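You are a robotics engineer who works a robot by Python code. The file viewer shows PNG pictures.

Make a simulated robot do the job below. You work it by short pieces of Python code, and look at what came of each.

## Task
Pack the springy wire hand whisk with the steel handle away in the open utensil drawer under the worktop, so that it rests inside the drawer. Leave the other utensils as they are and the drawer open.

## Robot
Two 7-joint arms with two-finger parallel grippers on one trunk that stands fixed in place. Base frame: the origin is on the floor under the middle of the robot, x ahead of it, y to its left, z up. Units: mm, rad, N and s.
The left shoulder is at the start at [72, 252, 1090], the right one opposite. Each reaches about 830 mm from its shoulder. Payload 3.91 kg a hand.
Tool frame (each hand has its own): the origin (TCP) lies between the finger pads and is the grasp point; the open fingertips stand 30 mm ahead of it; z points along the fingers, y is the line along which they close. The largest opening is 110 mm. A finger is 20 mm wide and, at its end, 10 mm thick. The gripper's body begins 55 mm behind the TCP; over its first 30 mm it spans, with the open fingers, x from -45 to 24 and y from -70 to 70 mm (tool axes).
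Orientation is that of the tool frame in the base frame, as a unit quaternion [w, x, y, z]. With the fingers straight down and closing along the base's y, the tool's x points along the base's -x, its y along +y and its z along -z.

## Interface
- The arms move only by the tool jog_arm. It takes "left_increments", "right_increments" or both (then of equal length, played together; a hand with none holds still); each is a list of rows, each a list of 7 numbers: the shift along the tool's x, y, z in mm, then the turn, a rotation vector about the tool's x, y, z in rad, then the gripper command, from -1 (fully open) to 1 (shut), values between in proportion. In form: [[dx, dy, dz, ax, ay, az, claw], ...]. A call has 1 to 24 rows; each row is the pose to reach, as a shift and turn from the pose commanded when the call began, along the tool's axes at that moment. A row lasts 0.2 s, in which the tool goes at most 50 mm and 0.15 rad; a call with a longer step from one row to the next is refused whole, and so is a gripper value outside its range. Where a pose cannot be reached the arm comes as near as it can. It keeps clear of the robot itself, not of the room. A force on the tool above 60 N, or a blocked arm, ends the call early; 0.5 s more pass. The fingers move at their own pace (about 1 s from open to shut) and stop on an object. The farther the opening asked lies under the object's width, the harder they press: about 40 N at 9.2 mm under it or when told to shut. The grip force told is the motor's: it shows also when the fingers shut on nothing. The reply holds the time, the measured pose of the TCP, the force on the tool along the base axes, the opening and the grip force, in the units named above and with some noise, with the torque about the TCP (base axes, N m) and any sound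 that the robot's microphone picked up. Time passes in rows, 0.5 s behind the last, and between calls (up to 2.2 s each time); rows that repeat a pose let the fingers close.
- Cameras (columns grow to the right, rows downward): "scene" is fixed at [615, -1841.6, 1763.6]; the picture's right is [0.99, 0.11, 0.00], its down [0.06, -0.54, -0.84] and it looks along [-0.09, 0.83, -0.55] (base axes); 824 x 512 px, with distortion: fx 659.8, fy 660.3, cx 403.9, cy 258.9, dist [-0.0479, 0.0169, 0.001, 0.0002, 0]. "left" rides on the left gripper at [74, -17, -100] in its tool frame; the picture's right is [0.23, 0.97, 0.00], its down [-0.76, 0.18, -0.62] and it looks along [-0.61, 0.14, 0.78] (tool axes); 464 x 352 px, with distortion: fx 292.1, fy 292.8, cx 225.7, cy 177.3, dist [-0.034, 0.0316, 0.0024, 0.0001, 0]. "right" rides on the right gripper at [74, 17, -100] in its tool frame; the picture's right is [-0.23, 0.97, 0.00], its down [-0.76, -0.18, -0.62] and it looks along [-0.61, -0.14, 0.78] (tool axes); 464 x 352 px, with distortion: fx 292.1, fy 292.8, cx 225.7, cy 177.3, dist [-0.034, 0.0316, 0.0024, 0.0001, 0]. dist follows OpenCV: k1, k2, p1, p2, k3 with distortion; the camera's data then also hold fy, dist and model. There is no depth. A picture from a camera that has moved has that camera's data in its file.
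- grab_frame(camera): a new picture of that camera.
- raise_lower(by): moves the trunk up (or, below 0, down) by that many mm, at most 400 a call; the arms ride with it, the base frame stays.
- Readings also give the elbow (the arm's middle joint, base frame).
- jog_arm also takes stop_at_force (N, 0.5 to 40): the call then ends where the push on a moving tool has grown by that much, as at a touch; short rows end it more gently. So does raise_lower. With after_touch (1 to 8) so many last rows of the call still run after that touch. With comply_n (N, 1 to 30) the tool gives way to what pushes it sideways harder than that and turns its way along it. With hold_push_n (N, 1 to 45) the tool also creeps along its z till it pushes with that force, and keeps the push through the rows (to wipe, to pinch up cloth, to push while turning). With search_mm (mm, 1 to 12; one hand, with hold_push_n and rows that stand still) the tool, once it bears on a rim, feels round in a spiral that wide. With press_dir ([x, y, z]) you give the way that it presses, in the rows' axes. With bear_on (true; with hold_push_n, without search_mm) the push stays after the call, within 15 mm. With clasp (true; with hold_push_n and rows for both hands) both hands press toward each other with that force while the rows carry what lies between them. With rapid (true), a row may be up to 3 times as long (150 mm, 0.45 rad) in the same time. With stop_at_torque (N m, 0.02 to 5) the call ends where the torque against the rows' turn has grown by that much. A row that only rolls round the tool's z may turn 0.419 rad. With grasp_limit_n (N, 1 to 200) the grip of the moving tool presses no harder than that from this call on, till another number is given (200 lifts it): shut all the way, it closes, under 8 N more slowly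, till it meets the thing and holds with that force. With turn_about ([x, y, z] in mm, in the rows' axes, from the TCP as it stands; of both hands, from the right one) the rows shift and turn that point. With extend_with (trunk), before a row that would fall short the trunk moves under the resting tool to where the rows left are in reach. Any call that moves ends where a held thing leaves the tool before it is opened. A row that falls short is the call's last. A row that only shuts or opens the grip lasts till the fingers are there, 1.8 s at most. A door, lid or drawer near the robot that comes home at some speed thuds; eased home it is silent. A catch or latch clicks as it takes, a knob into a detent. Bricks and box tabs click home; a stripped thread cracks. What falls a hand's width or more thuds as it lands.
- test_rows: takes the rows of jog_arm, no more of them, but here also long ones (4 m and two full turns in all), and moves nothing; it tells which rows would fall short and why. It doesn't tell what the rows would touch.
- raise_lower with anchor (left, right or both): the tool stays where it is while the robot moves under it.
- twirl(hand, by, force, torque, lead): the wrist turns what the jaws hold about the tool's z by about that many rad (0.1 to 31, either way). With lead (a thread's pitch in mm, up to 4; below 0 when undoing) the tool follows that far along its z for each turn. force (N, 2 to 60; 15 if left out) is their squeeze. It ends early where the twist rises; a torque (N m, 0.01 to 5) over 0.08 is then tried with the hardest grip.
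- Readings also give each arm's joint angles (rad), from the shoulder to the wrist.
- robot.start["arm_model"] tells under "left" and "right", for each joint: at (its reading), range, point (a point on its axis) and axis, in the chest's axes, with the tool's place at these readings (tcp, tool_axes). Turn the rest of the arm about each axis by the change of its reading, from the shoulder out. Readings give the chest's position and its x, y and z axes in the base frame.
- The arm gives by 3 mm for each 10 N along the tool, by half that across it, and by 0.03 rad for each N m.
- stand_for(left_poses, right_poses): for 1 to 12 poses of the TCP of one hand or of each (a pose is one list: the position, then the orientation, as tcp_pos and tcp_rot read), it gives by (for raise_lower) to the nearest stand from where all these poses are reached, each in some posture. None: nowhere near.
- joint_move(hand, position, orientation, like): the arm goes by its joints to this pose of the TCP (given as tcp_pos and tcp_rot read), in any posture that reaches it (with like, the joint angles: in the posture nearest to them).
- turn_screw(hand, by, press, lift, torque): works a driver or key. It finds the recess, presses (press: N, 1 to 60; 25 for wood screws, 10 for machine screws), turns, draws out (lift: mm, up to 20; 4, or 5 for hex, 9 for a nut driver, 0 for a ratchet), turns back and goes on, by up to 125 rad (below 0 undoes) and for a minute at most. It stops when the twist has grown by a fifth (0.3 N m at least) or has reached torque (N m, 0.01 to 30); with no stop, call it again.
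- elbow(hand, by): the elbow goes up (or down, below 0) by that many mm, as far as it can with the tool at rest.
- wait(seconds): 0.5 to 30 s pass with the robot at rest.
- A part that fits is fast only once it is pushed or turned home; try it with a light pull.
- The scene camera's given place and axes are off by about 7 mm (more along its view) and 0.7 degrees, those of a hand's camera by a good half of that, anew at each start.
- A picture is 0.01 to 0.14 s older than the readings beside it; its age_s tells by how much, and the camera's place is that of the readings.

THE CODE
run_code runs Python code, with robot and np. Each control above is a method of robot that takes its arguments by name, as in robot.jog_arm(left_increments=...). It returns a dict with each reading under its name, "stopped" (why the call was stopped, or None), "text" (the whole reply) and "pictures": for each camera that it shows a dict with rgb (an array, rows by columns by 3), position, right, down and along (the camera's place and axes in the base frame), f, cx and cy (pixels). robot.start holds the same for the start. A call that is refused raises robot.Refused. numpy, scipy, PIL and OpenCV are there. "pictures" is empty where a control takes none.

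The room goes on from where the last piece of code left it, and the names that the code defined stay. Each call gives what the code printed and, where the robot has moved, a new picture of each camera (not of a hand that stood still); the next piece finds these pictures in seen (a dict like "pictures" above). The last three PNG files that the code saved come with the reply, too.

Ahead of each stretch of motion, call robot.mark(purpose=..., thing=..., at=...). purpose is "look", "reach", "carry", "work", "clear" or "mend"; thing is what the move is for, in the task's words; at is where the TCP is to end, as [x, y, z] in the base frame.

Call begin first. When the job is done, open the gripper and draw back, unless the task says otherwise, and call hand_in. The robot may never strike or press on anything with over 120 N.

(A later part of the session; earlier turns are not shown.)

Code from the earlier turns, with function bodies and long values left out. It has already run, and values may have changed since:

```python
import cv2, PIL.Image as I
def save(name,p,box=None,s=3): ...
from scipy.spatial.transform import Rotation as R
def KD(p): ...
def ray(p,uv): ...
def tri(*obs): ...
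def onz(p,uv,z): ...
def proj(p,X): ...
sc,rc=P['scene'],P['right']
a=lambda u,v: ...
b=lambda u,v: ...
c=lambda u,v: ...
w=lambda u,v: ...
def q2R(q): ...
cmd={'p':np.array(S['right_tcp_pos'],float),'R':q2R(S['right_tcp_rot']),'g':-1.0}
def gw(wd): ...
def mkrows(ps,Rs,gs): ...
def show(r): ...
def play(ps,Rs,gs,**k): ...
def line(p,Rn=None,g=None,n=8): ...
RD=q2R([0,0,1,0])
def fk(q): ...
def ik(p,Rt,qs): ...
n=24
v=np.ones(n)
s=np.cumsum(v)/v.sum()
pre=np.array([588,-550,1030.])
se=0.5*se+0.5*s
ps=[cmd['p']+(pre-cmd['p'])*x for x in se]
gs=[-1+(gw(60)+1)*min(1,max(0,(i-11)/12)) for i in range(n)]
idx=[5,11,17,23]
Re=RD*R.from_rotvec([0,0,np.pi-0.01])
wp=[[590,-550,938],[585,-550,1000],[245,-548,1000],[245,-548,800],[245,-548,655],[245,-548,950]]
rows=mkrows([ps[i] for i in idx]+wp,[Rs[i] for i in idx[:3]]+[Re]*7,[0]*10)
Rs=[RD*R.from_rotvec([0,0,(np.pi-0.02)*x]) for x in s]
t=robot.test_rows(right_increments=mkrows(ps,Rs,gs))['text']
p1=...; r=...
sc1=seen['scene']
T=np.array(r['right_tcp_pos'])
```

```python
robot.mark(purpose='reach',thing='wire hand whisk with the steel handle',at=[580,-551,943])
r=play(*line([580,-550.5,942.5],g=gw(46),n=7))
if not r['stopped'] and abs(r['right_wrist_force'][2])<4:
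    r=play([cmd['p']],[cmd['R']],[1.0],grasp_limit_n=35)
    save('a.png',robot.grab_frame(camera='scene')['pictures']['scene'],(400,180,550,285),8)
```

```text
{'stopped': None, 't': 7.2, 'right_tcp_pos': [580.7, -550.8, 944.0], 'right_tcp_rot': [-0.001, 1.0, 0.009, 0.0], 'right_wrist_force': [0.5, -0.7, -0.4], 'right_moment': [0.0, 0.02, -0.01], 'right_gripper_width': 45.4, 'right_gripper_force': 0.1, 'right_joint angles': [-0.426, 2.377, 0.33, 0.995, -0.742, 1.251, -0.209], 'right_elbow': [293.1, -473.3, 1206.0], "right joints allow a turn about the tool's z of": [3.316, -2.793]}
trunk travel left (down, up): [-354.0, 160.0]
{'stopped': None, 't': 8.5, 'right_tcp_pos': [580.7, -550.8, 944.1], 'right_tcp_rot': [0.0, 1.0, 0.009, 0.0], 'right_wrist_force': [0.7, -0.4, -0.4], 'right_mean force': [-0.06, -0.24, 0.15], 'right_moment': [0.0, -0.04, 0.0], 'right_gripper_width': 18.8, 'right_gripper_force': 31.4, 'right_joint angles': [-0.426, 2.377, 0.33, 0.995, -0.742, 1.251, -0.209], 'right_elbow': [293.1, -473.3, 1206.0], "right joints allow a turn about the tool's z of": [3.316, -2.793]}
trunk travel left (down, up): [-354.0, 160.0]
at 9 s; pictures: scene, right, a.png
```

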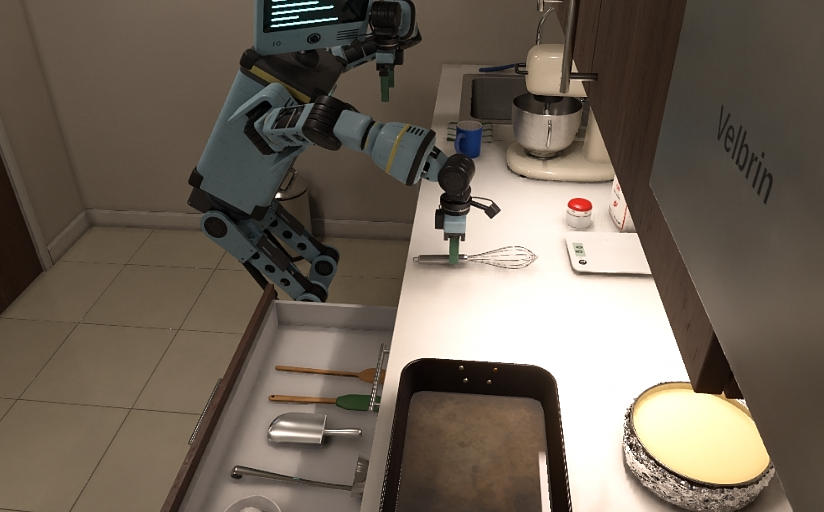

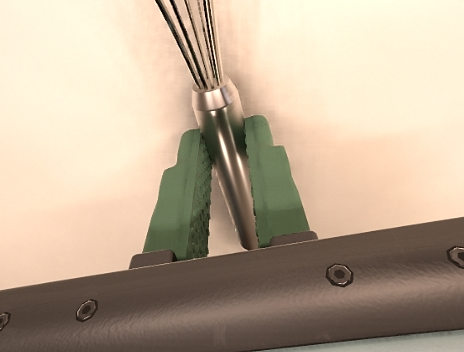

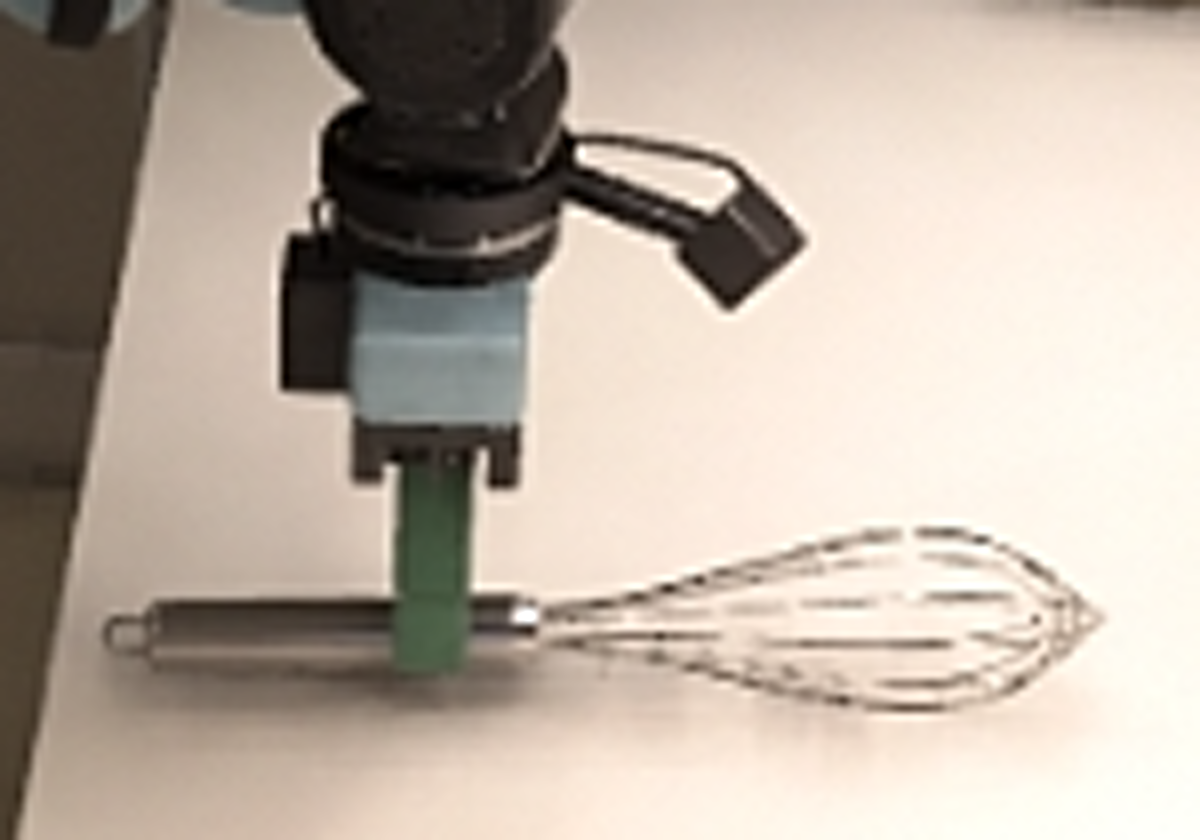

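```python
from scipy.interpolate import BSpline
def bs(ctrl,n,k=2):
    ctrl=np.array(ctrl,float);m=len(ctrl)
    kn=np.r_[[0]*k,np.linspace(0,1,m-k+1),[1]*k];pts=BSpline(kn,ctrl,k)(np.linspace(0,1,600))
    L=np.r_[0,np.cumsum(np.linalg.norm(np.diff(pts,axis=0),axis=1))]
    v=np.ones(n);v[:4]=[.2,.45,.7,.9];v[-4:]=[.9,.7,.45,.2];s=np.cumsum(v)/v.sum()*L[-1]
    return [np.array([np.interp(x,L,pts[:,j]) for j in range(3)]) for x in s]
ps=bs([cmd['p'],[580,-550.5,1015],[500,-550,1015],[320,-548,1015],[243,-548,1015],[243,-548,930],[243,-548,790]],23)
print(np.array(ps))
Rs=[cmd['R']]*len(ps);gs=[1.0]*len(ps)
t=robot.test_rows(right_increments=mkrows(ps,Rs,gs))['text'];print(t)
if t.startswith('every'):
    robot.mark(purpose='carry',thing='wire hand whisk, to the open utensil drawer',at=[243,-548,665])
    r=play(ps,Rs,gs)
    p2=r['pictures']['right'];sc2=r['pictures']['scene']
    save('a.png',sc2,(210,180,450,430),5);save('b.png',p2,None,3)
```

```text
[[ 579.92 -550.5   948.65]
 [ 579.11 -550.49  962.46]
 [ 575.32 -550.47  983.62]
 [ 561.79 -550.39 1007.33]
 [ 532.88 -550.2  1015.  ]
 [ 502.14 -549.95 1015.  ]
 [ 471.39 -549.65 1015.  ]
 [ 440.64 -549.33 1015.  ]
 [ 409.9  -549.   1015.  ]
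 [ 379.15 -548.67 1015.  ]
 [ 348.4  -548.38 1015.  ]
 [ 317.65 -548.14 1015.  ]
 [ 286.9  -548.   1015.  ]
 [ 257.39 -548.   1008.58]
 [ 243.56 -548.    982.16]
 [ 243.   -548.    951.43]
 [ 243.   -548.    920.68]
 [ 243.   -548.    889.93]
 [ 243.   -548.    859.18]
 [ 243.   -548.    831.51]
 [ 243.   -548.    809.99]
 [ 243.   -548.    796.15]
 [ 243.   -548.    790.  ]]
every row is in reach
{'stopped': 'stopped in row 22 (right hand): the held thing left the tool; the commanded pose is now the measured one', 't': 13.1, 'right_tcp_pos': [242.9, -546.5, 809.3], 'right_tcp_rot': [-0.003, 1.0, 0.008, 0.0], 'right_wrist_force': [-1.3, 0.7, -0.7], 'right_moment': [0.01, -0.03, 0.01], 'right_gripper_width': 0.0, 'right_gripper_force': 30.6, 'right_joint angles': [0.993, 2.065, -1.189, 2.162, -1.511, 0.789, 0.157], 'right_elbow': [21.7, -557.3, 1213.5], "right joints allow a turn about the tool's z of": [2.793, -3.142]}
trunk travel left (down, up): [-355.0, 160.0]
heard: thud
stopped in row 22 (right hand): the held thing left the tool; the commanded pose is now the measured one
Traceback (most recent call last):
  File "code10", line 16, in <module>
    p2=r['pictures']['right'];sc2=r['pictures']['scene']
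       ~~~~~~~~~~~~~^^^^^^^^^
KeyError: 'right'
at 13 s; pictures: scene, right
```

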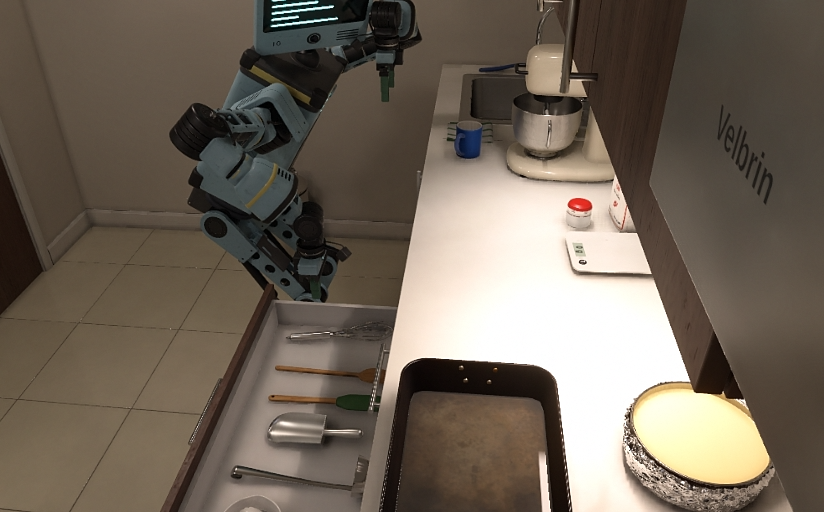

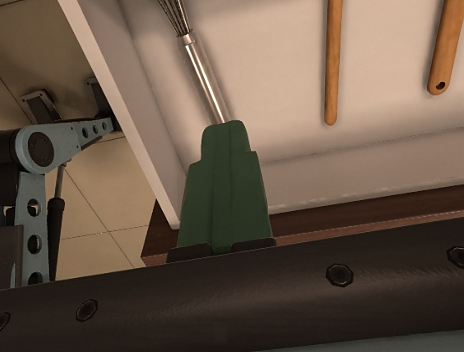

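```python
p2=seen['right'];sc2=seen['scene']
save('a.png',sc2,(230,270,420,430),7);save('b.png',p2,None,3)
d=np.abs(sc2['rgb'].astype(int)-sc['rgb'].astype(int)).clip(0,85).astype(np.uint8)*3
save('c.png',d,(150,220,570,512),3)
print(r['text'])
```

```text
t: 13.1
left_tcp_pos: [364.0, -27.4, 1150.5]
left_tcp_rot: [0.0, 0.0, 1.0, 0.0]
left_wrist_force: [1.1, -0.5, 0.5]
left_moment: [0.03, 0.0, -0.02]
left_gripper_width: 109.9
left_gripper_force: 0.1
left_joint angles: [2.473, 0.099, -1.187, 1.665, -1.134, 1.923, -1.422]
left_elbow: [377.5, 258.4, 1221.8]
right_tcp_pos: [242.9, -546.5, 809.3]
right_tcp_rot: [-0.003, 1.0, 0.008, 0.0]
right_wrist_force: [-1.3, 0.7, -0.7]
right_moment: [0.01, -0.03, 0.01]
right_gripper_width: 0.0
right_gripper_force: 30.6
right_joint angles: [0.993, 2.065, -1.189, 2.162, -1.511, 0.789, 0.157]
right_elbow: [21.7, -557.3, 1213.5]
right joints allow a turn about the tool's z of: [2.793, -3.142]
trunk travel left (down, up): [-355.0, 160.0]
chest position: [55.4, 0.0, 1100.3]
chest axes: [[0.8622, 0.0001, -0.5066], [0.0, 1.0, 0.0002], [0.5066, -0.0002, 0.8622]]
heard: thud
stopped in row 22 (right hand): the held thing left the tool; the commanded pose is now the measured one
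at 13 s; pictures: a.png, b.png, c.png
```

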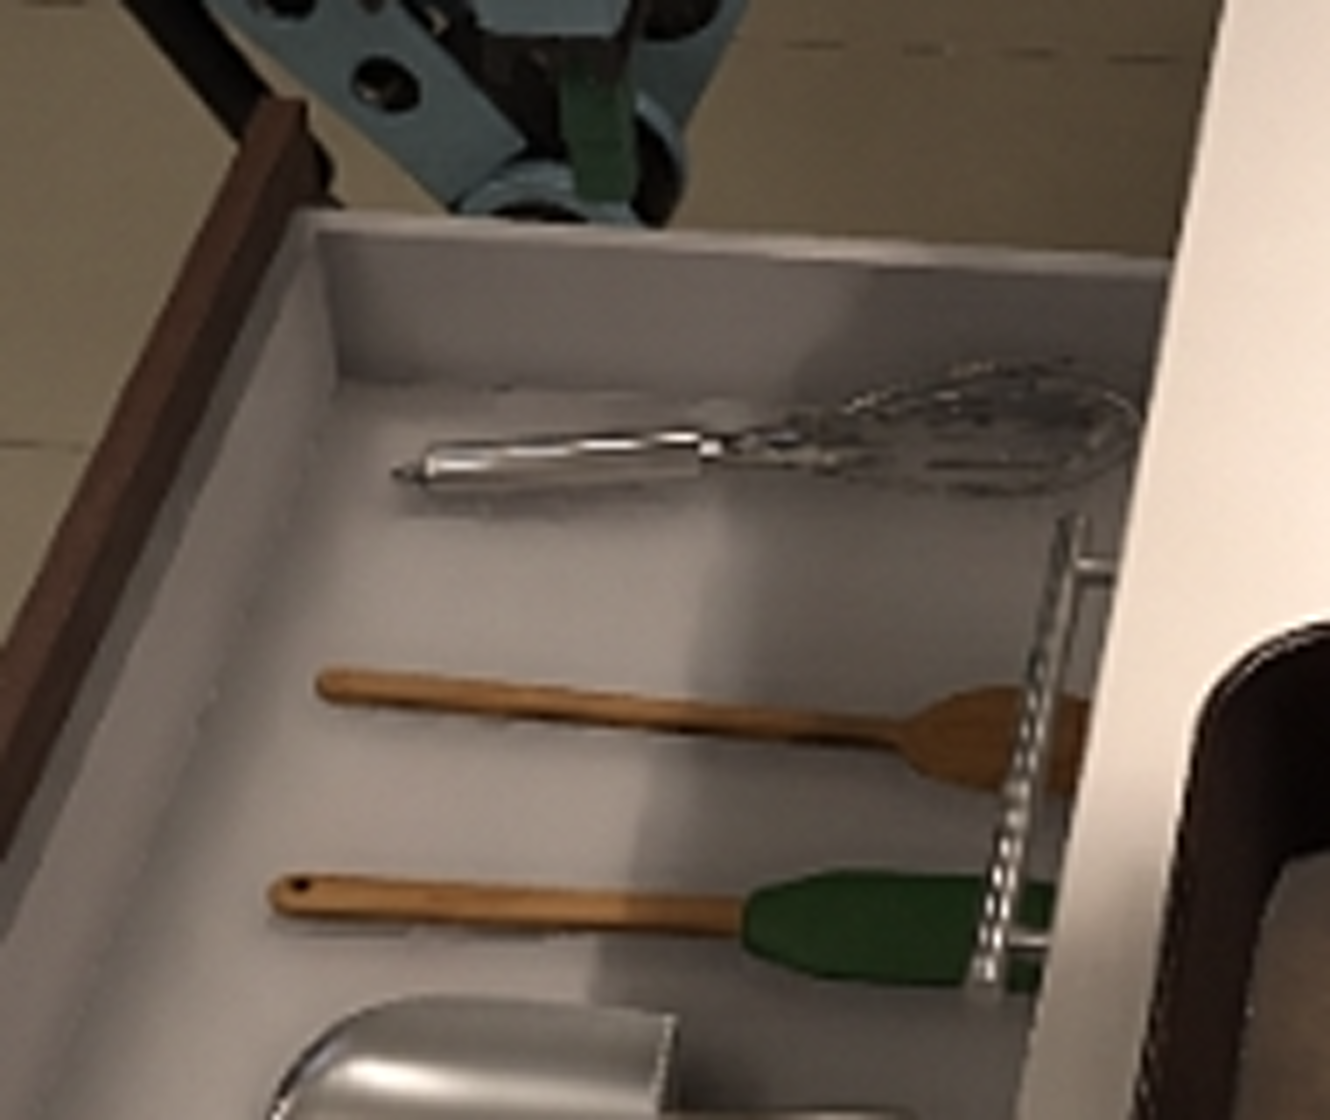

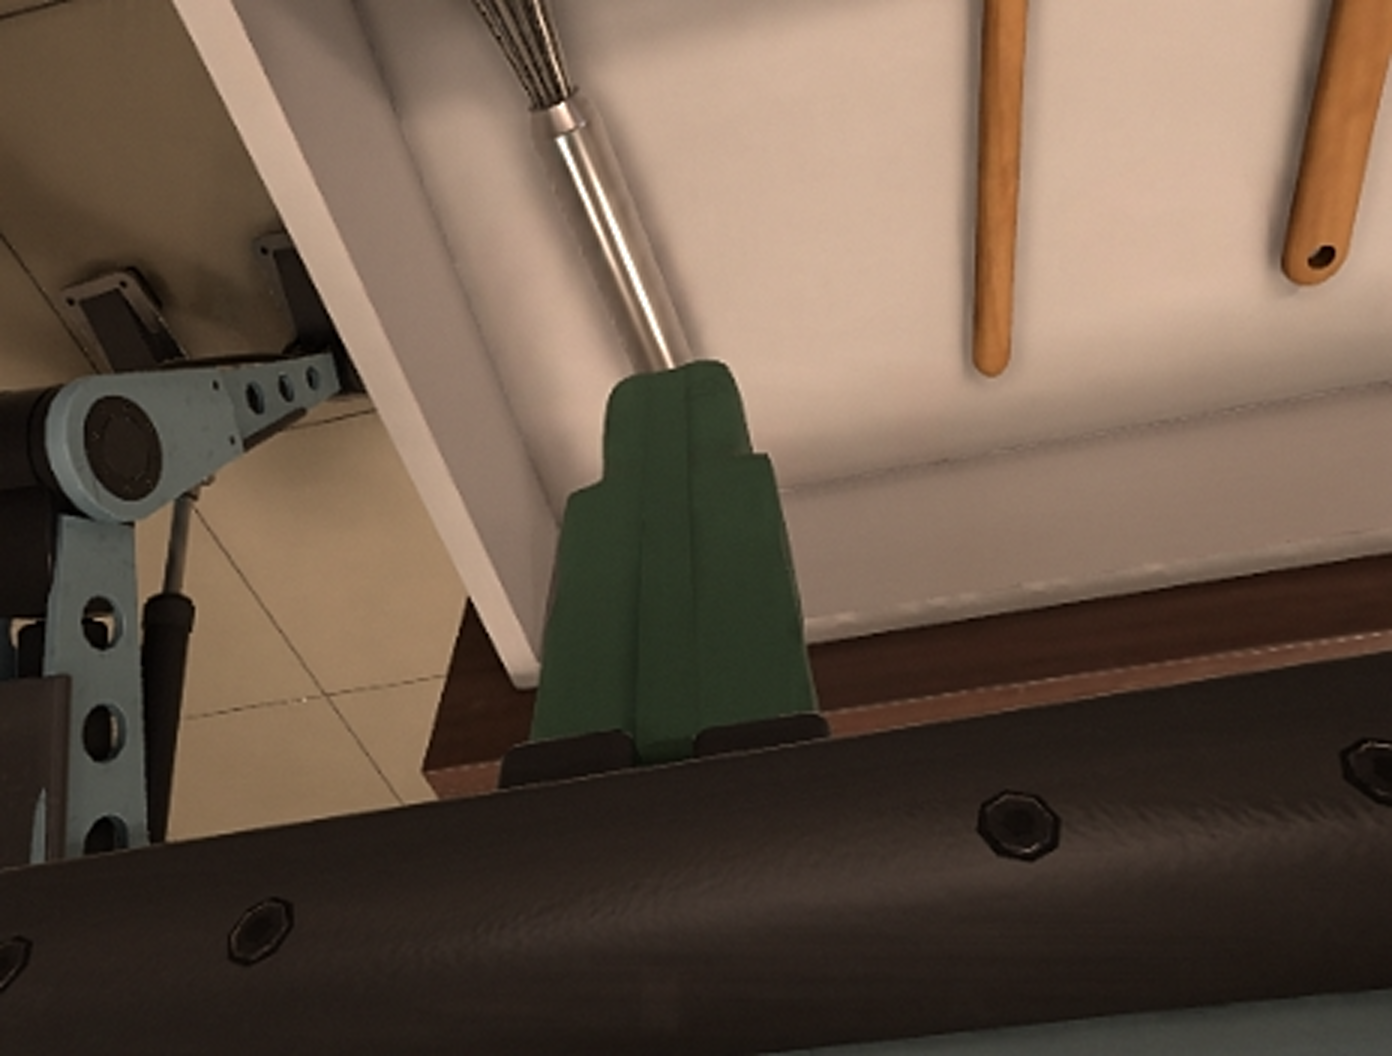

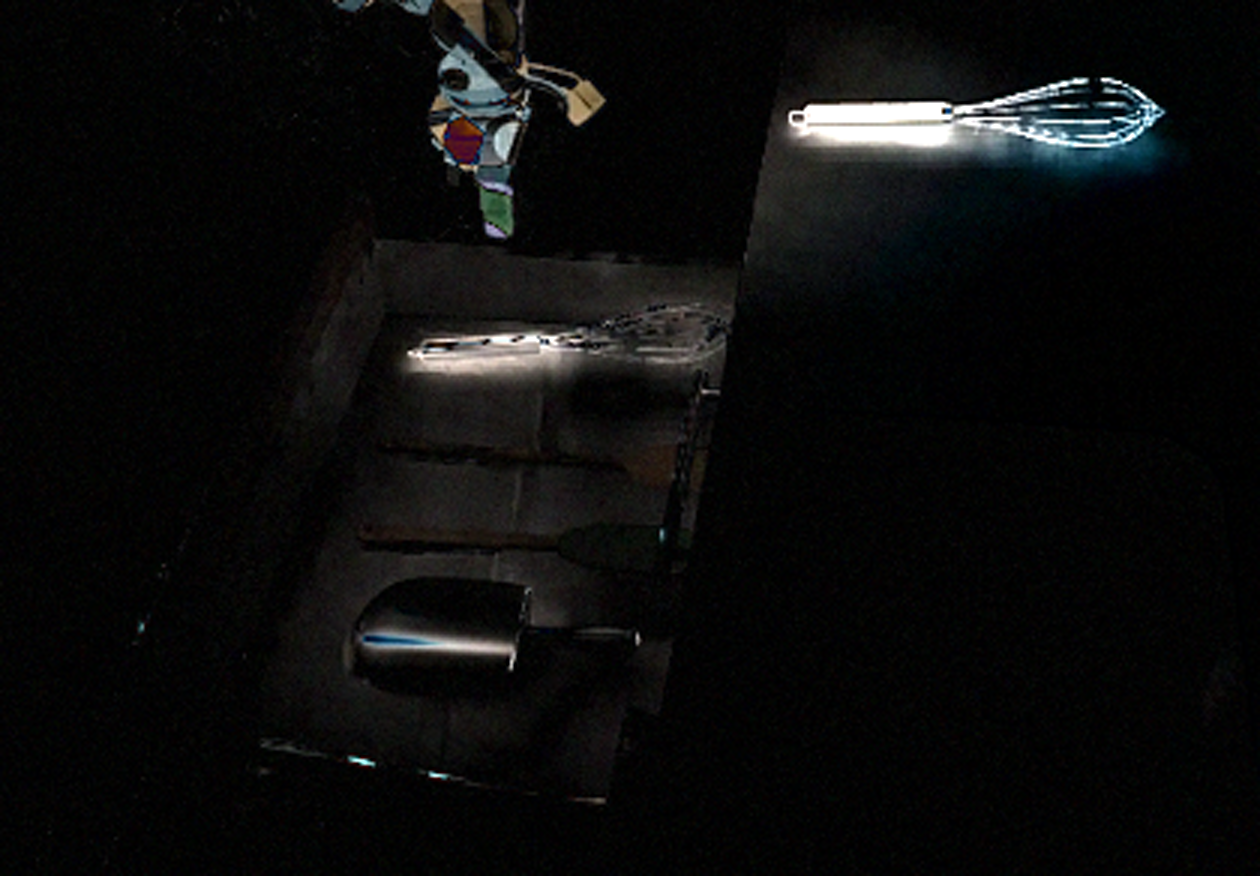

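```python
hf,e=tri((sc2,c(722,447)),(p2,b(555,102)));print('handle front',hf,e)
print('spoon end',*tri((sc2,c(318,685)),(p2,b(991,375))),'spatula end',*tri((sc2,c(270,895)),(p2,b(1308,284))))
print('rim corner',*tri((sc2,c(312,232)),(p2,b(540,662))))
ring=onz(sc2,c(392,476),hf[2]-12);print('ring',ring)
u=(hf-ring)/np.linalg.norm(hf-ring);print('head centre',ring+u*238,'tip',ring+u*292)
print((proj(sc2,[ring+u*238,ring+u*292])-[230,270])*7+3, proj(p2,[ring+u*30])*3+1)
g=robot.grab_frame(camera='right')['pictures']['right']
f=lambda p:cv2.cvtColor(p['rgb'][0:120,150:240],cv2.COLOR_RGB2GRAY).astype(np.float32)
print('shift',cv2.phaseCorrelate(f(p2),f(g)))
```

```text
handle front [ 275.21 -515.49  646.13] [7.2, 7.2]
spoon end [ 152.54 -639.45  629.02] [6.1, 6.1] spatula end [ 164.25 -743.25  627.35] [5.6, 5.6]
rim corner [ 116.01 -472.11  704.57] [3.3, 3.3]
ring [ 157.86 -532.46  634.13]
head centre [ 392.22 -498.58  658.1 ] tip [ 445.39 -490.89  663.54]
[[1014.56  412.69]
 [1156.75  398.21]] [[662.23 338.55]]
shift ((3.4780323008342577, -0.9393541103501093), 0.8035445467631022)
at 14 s; pictures: none, as the robot has not moved
```

```python
print(p2['position'],g['position'],p2['along'],g['along'])
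rr=robot.wait(seconds=1.0);show(rr)
g2=robot.grab_frame(camera='right')['pictures']['right'];sc3=robot.grab_frame(camera='scene')['pictures']['scene']
print('shift',cv2.phaseCorrelate(f(g),f(g2)))
save('a.png',np.hstack([x['rgb'][0:180,100:360] for x in (p2,g,g2)]),None,2)
save('b.png',np.vstack([x['rgb'][295:385,260:410] for x in (sc2,sc3)]),None,6)
```

```text
[ 316.9 -562.8  908.8] [ 317.1 -563.   908.5] [-0.61  0.14 -0.78] [-0.61  0.13 -0.78]
{'stopped': None, 't': 15.0, 'right_tcp_pos': [242.9, -546.4, 809.3], 'right_tcp_rot': [-0.002, 1.0, 0.008, 0.0], 'right_wrist_force': [0.4, -0.4, -0.5], 'right_mean force': [-0.15, -0.26, -0.06], 'right_moment': [0.01, 0.01, 0.0], 'right_gripper_width': 0.0, 'right_gripper_force': 31.1, 'right_joint angles': [0.993, 2.065, -1.189, 2.162, -1.511, 0.789, 0.155], 'right_elbow': [21.7, -557.3, 1213.5]}
trunk travel left (down, up): [-355.0, 160.0]
shift ((-0.044712629632719825, -0.010616558554481514), 0.9740284887949625)
at 15 s; pictures: scene, a.png, b.png
```

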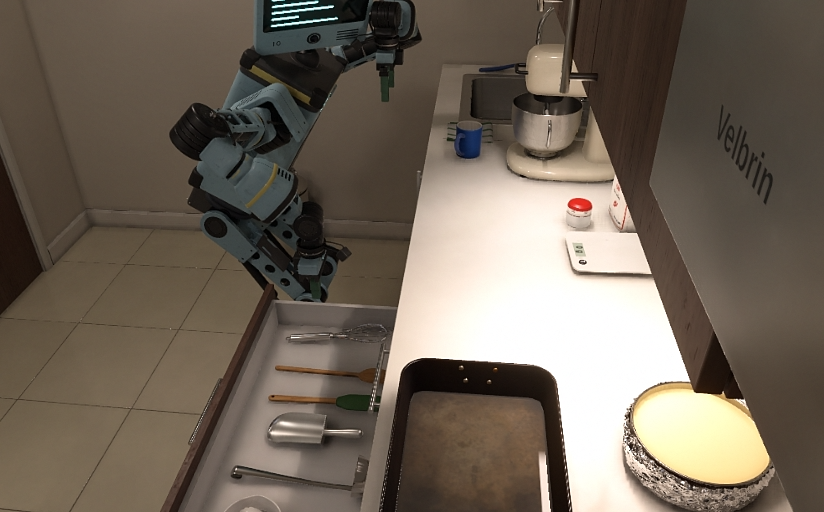

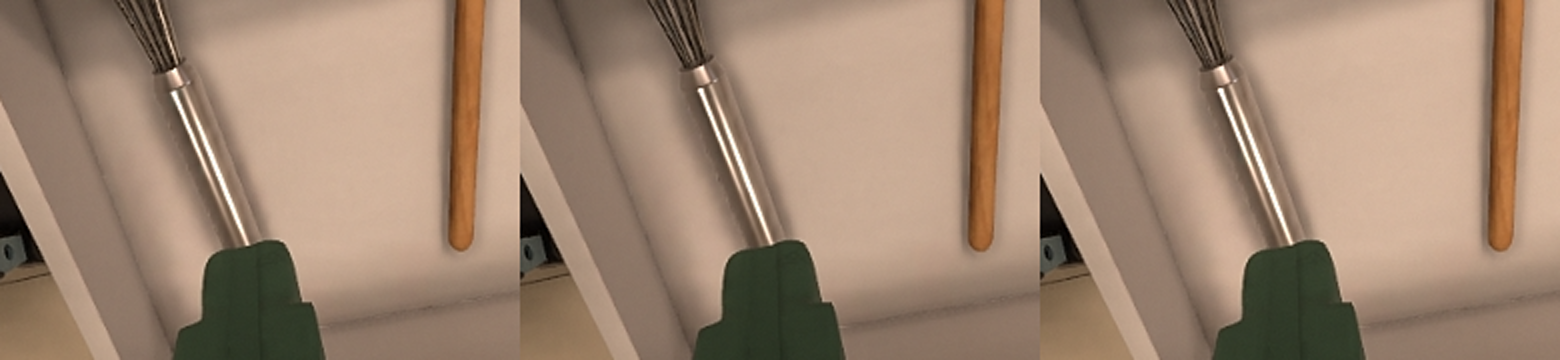

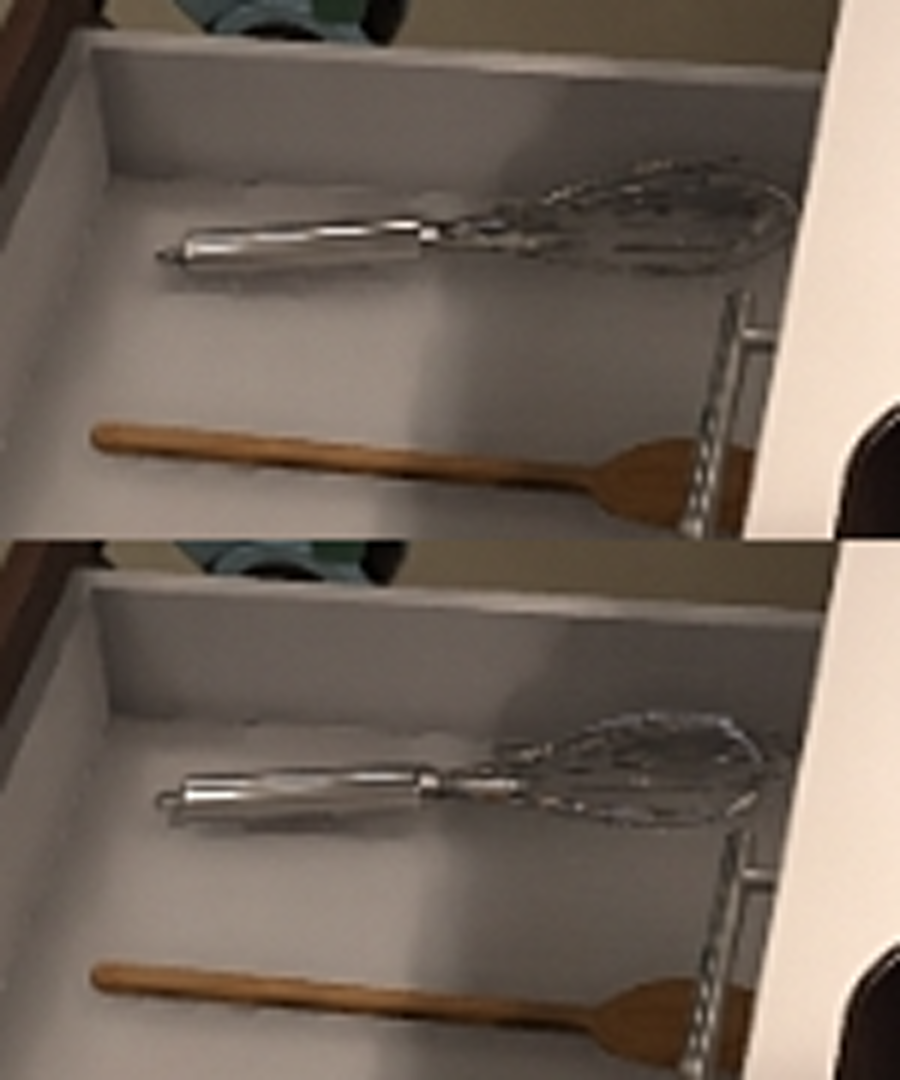

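```python
robot.mark(purpose='clear',thing='wire hand whisk in the utensil drawer',at=[285,-540,980])
r=play(*line([285,-540,980],g=-1.0,n=8))
g3=robot.grab_frame(camera='right')['pictures']['right'];sc4=robot.grab_frame(camera='scene')['pictures']['scene']
save('a.png',g3,None,3);save('b.png',sc4,(150,220,570,512),3)
```

```text
{'stopped': None, 't': 16.9, 'right_tcp_pos': [286.4, -540.9, 982.0], 'right_tcp_rot': [-0.002, 1.0, 0.009, 0.0], 'right_wrist_force': [0.0, 0.2, -0.2], 'right_moment': [-0.04, 0.01, 0.02], 'right_gripper_width': 110.0, 'right_gripper_force': 0.1, 'right_joint angles': [1.096, 2.229, -0.764, 2.107, -1.124, 1.234, 0.026], 'right_elbow': [-8.7, -527.3, 1257.6], "right joints allow a turn about the tool's z of": [3.316, -3.142]}
trunk travel left (down, up): [-355.0, 160.0]
at 17 s; pictures: scene, right, a.png, b.png
```

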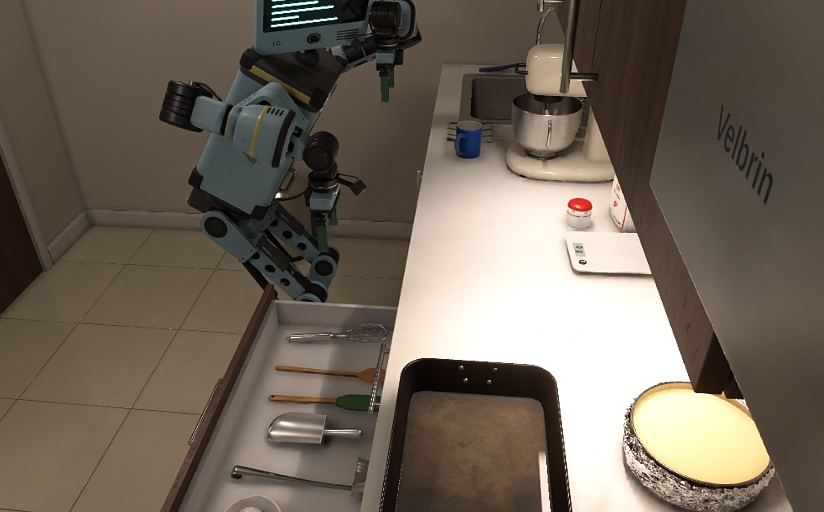

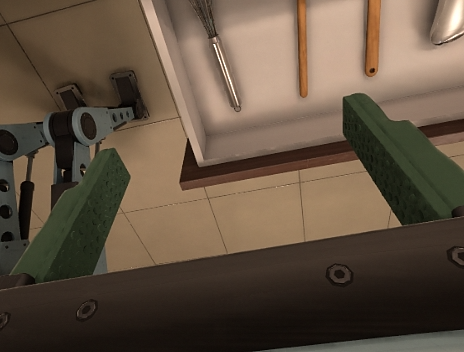

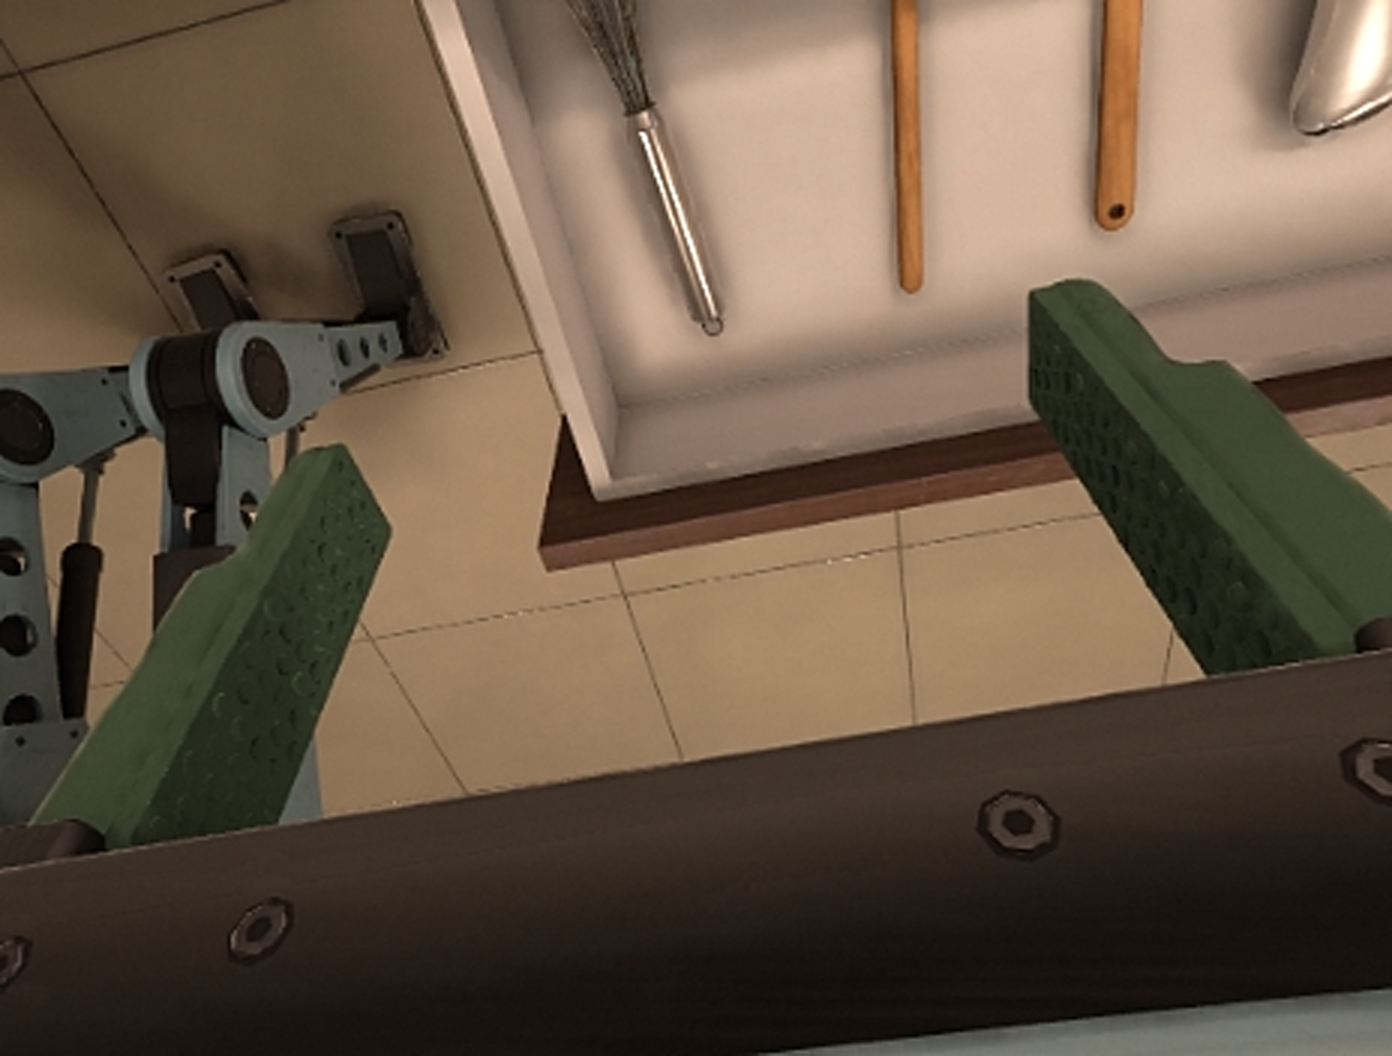

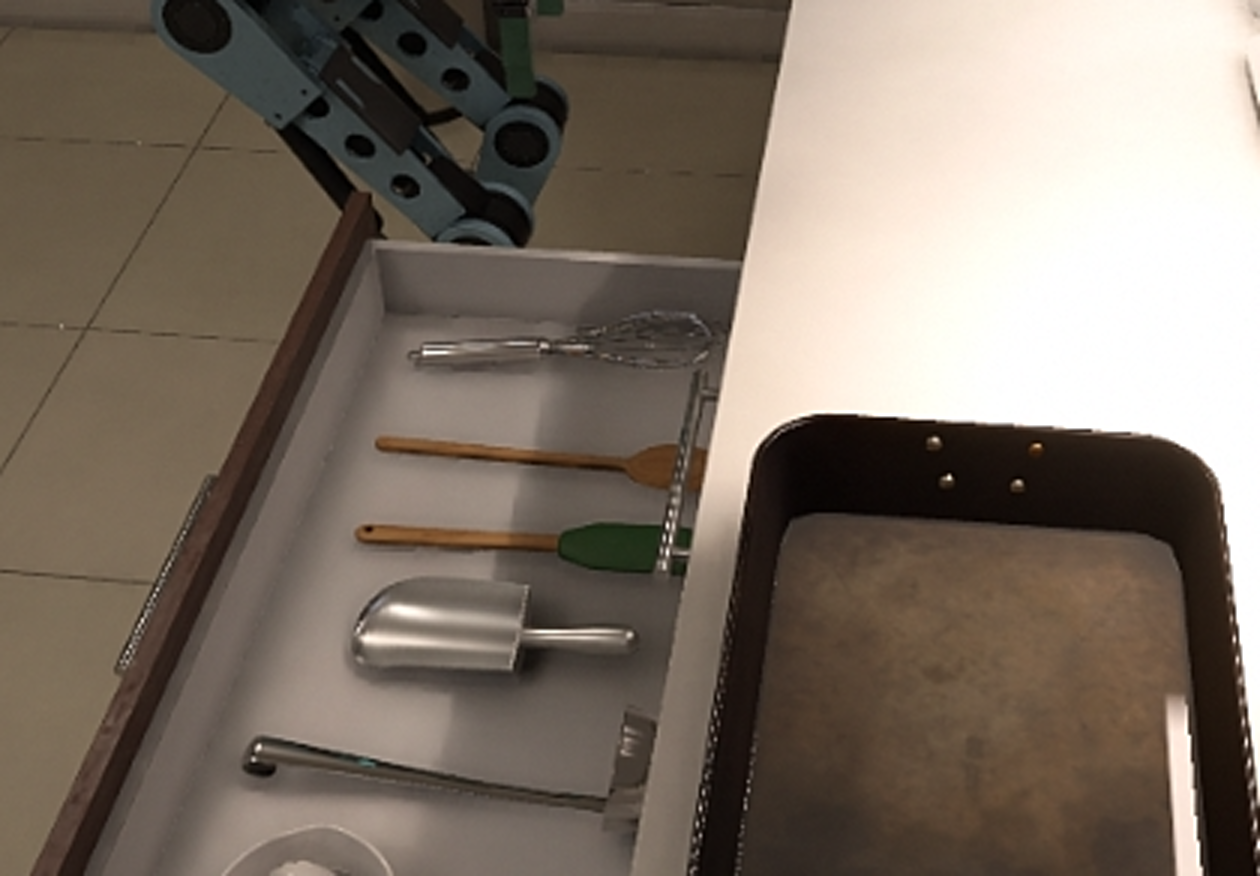

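Request:
hand_in()

```text
Handed in.
```

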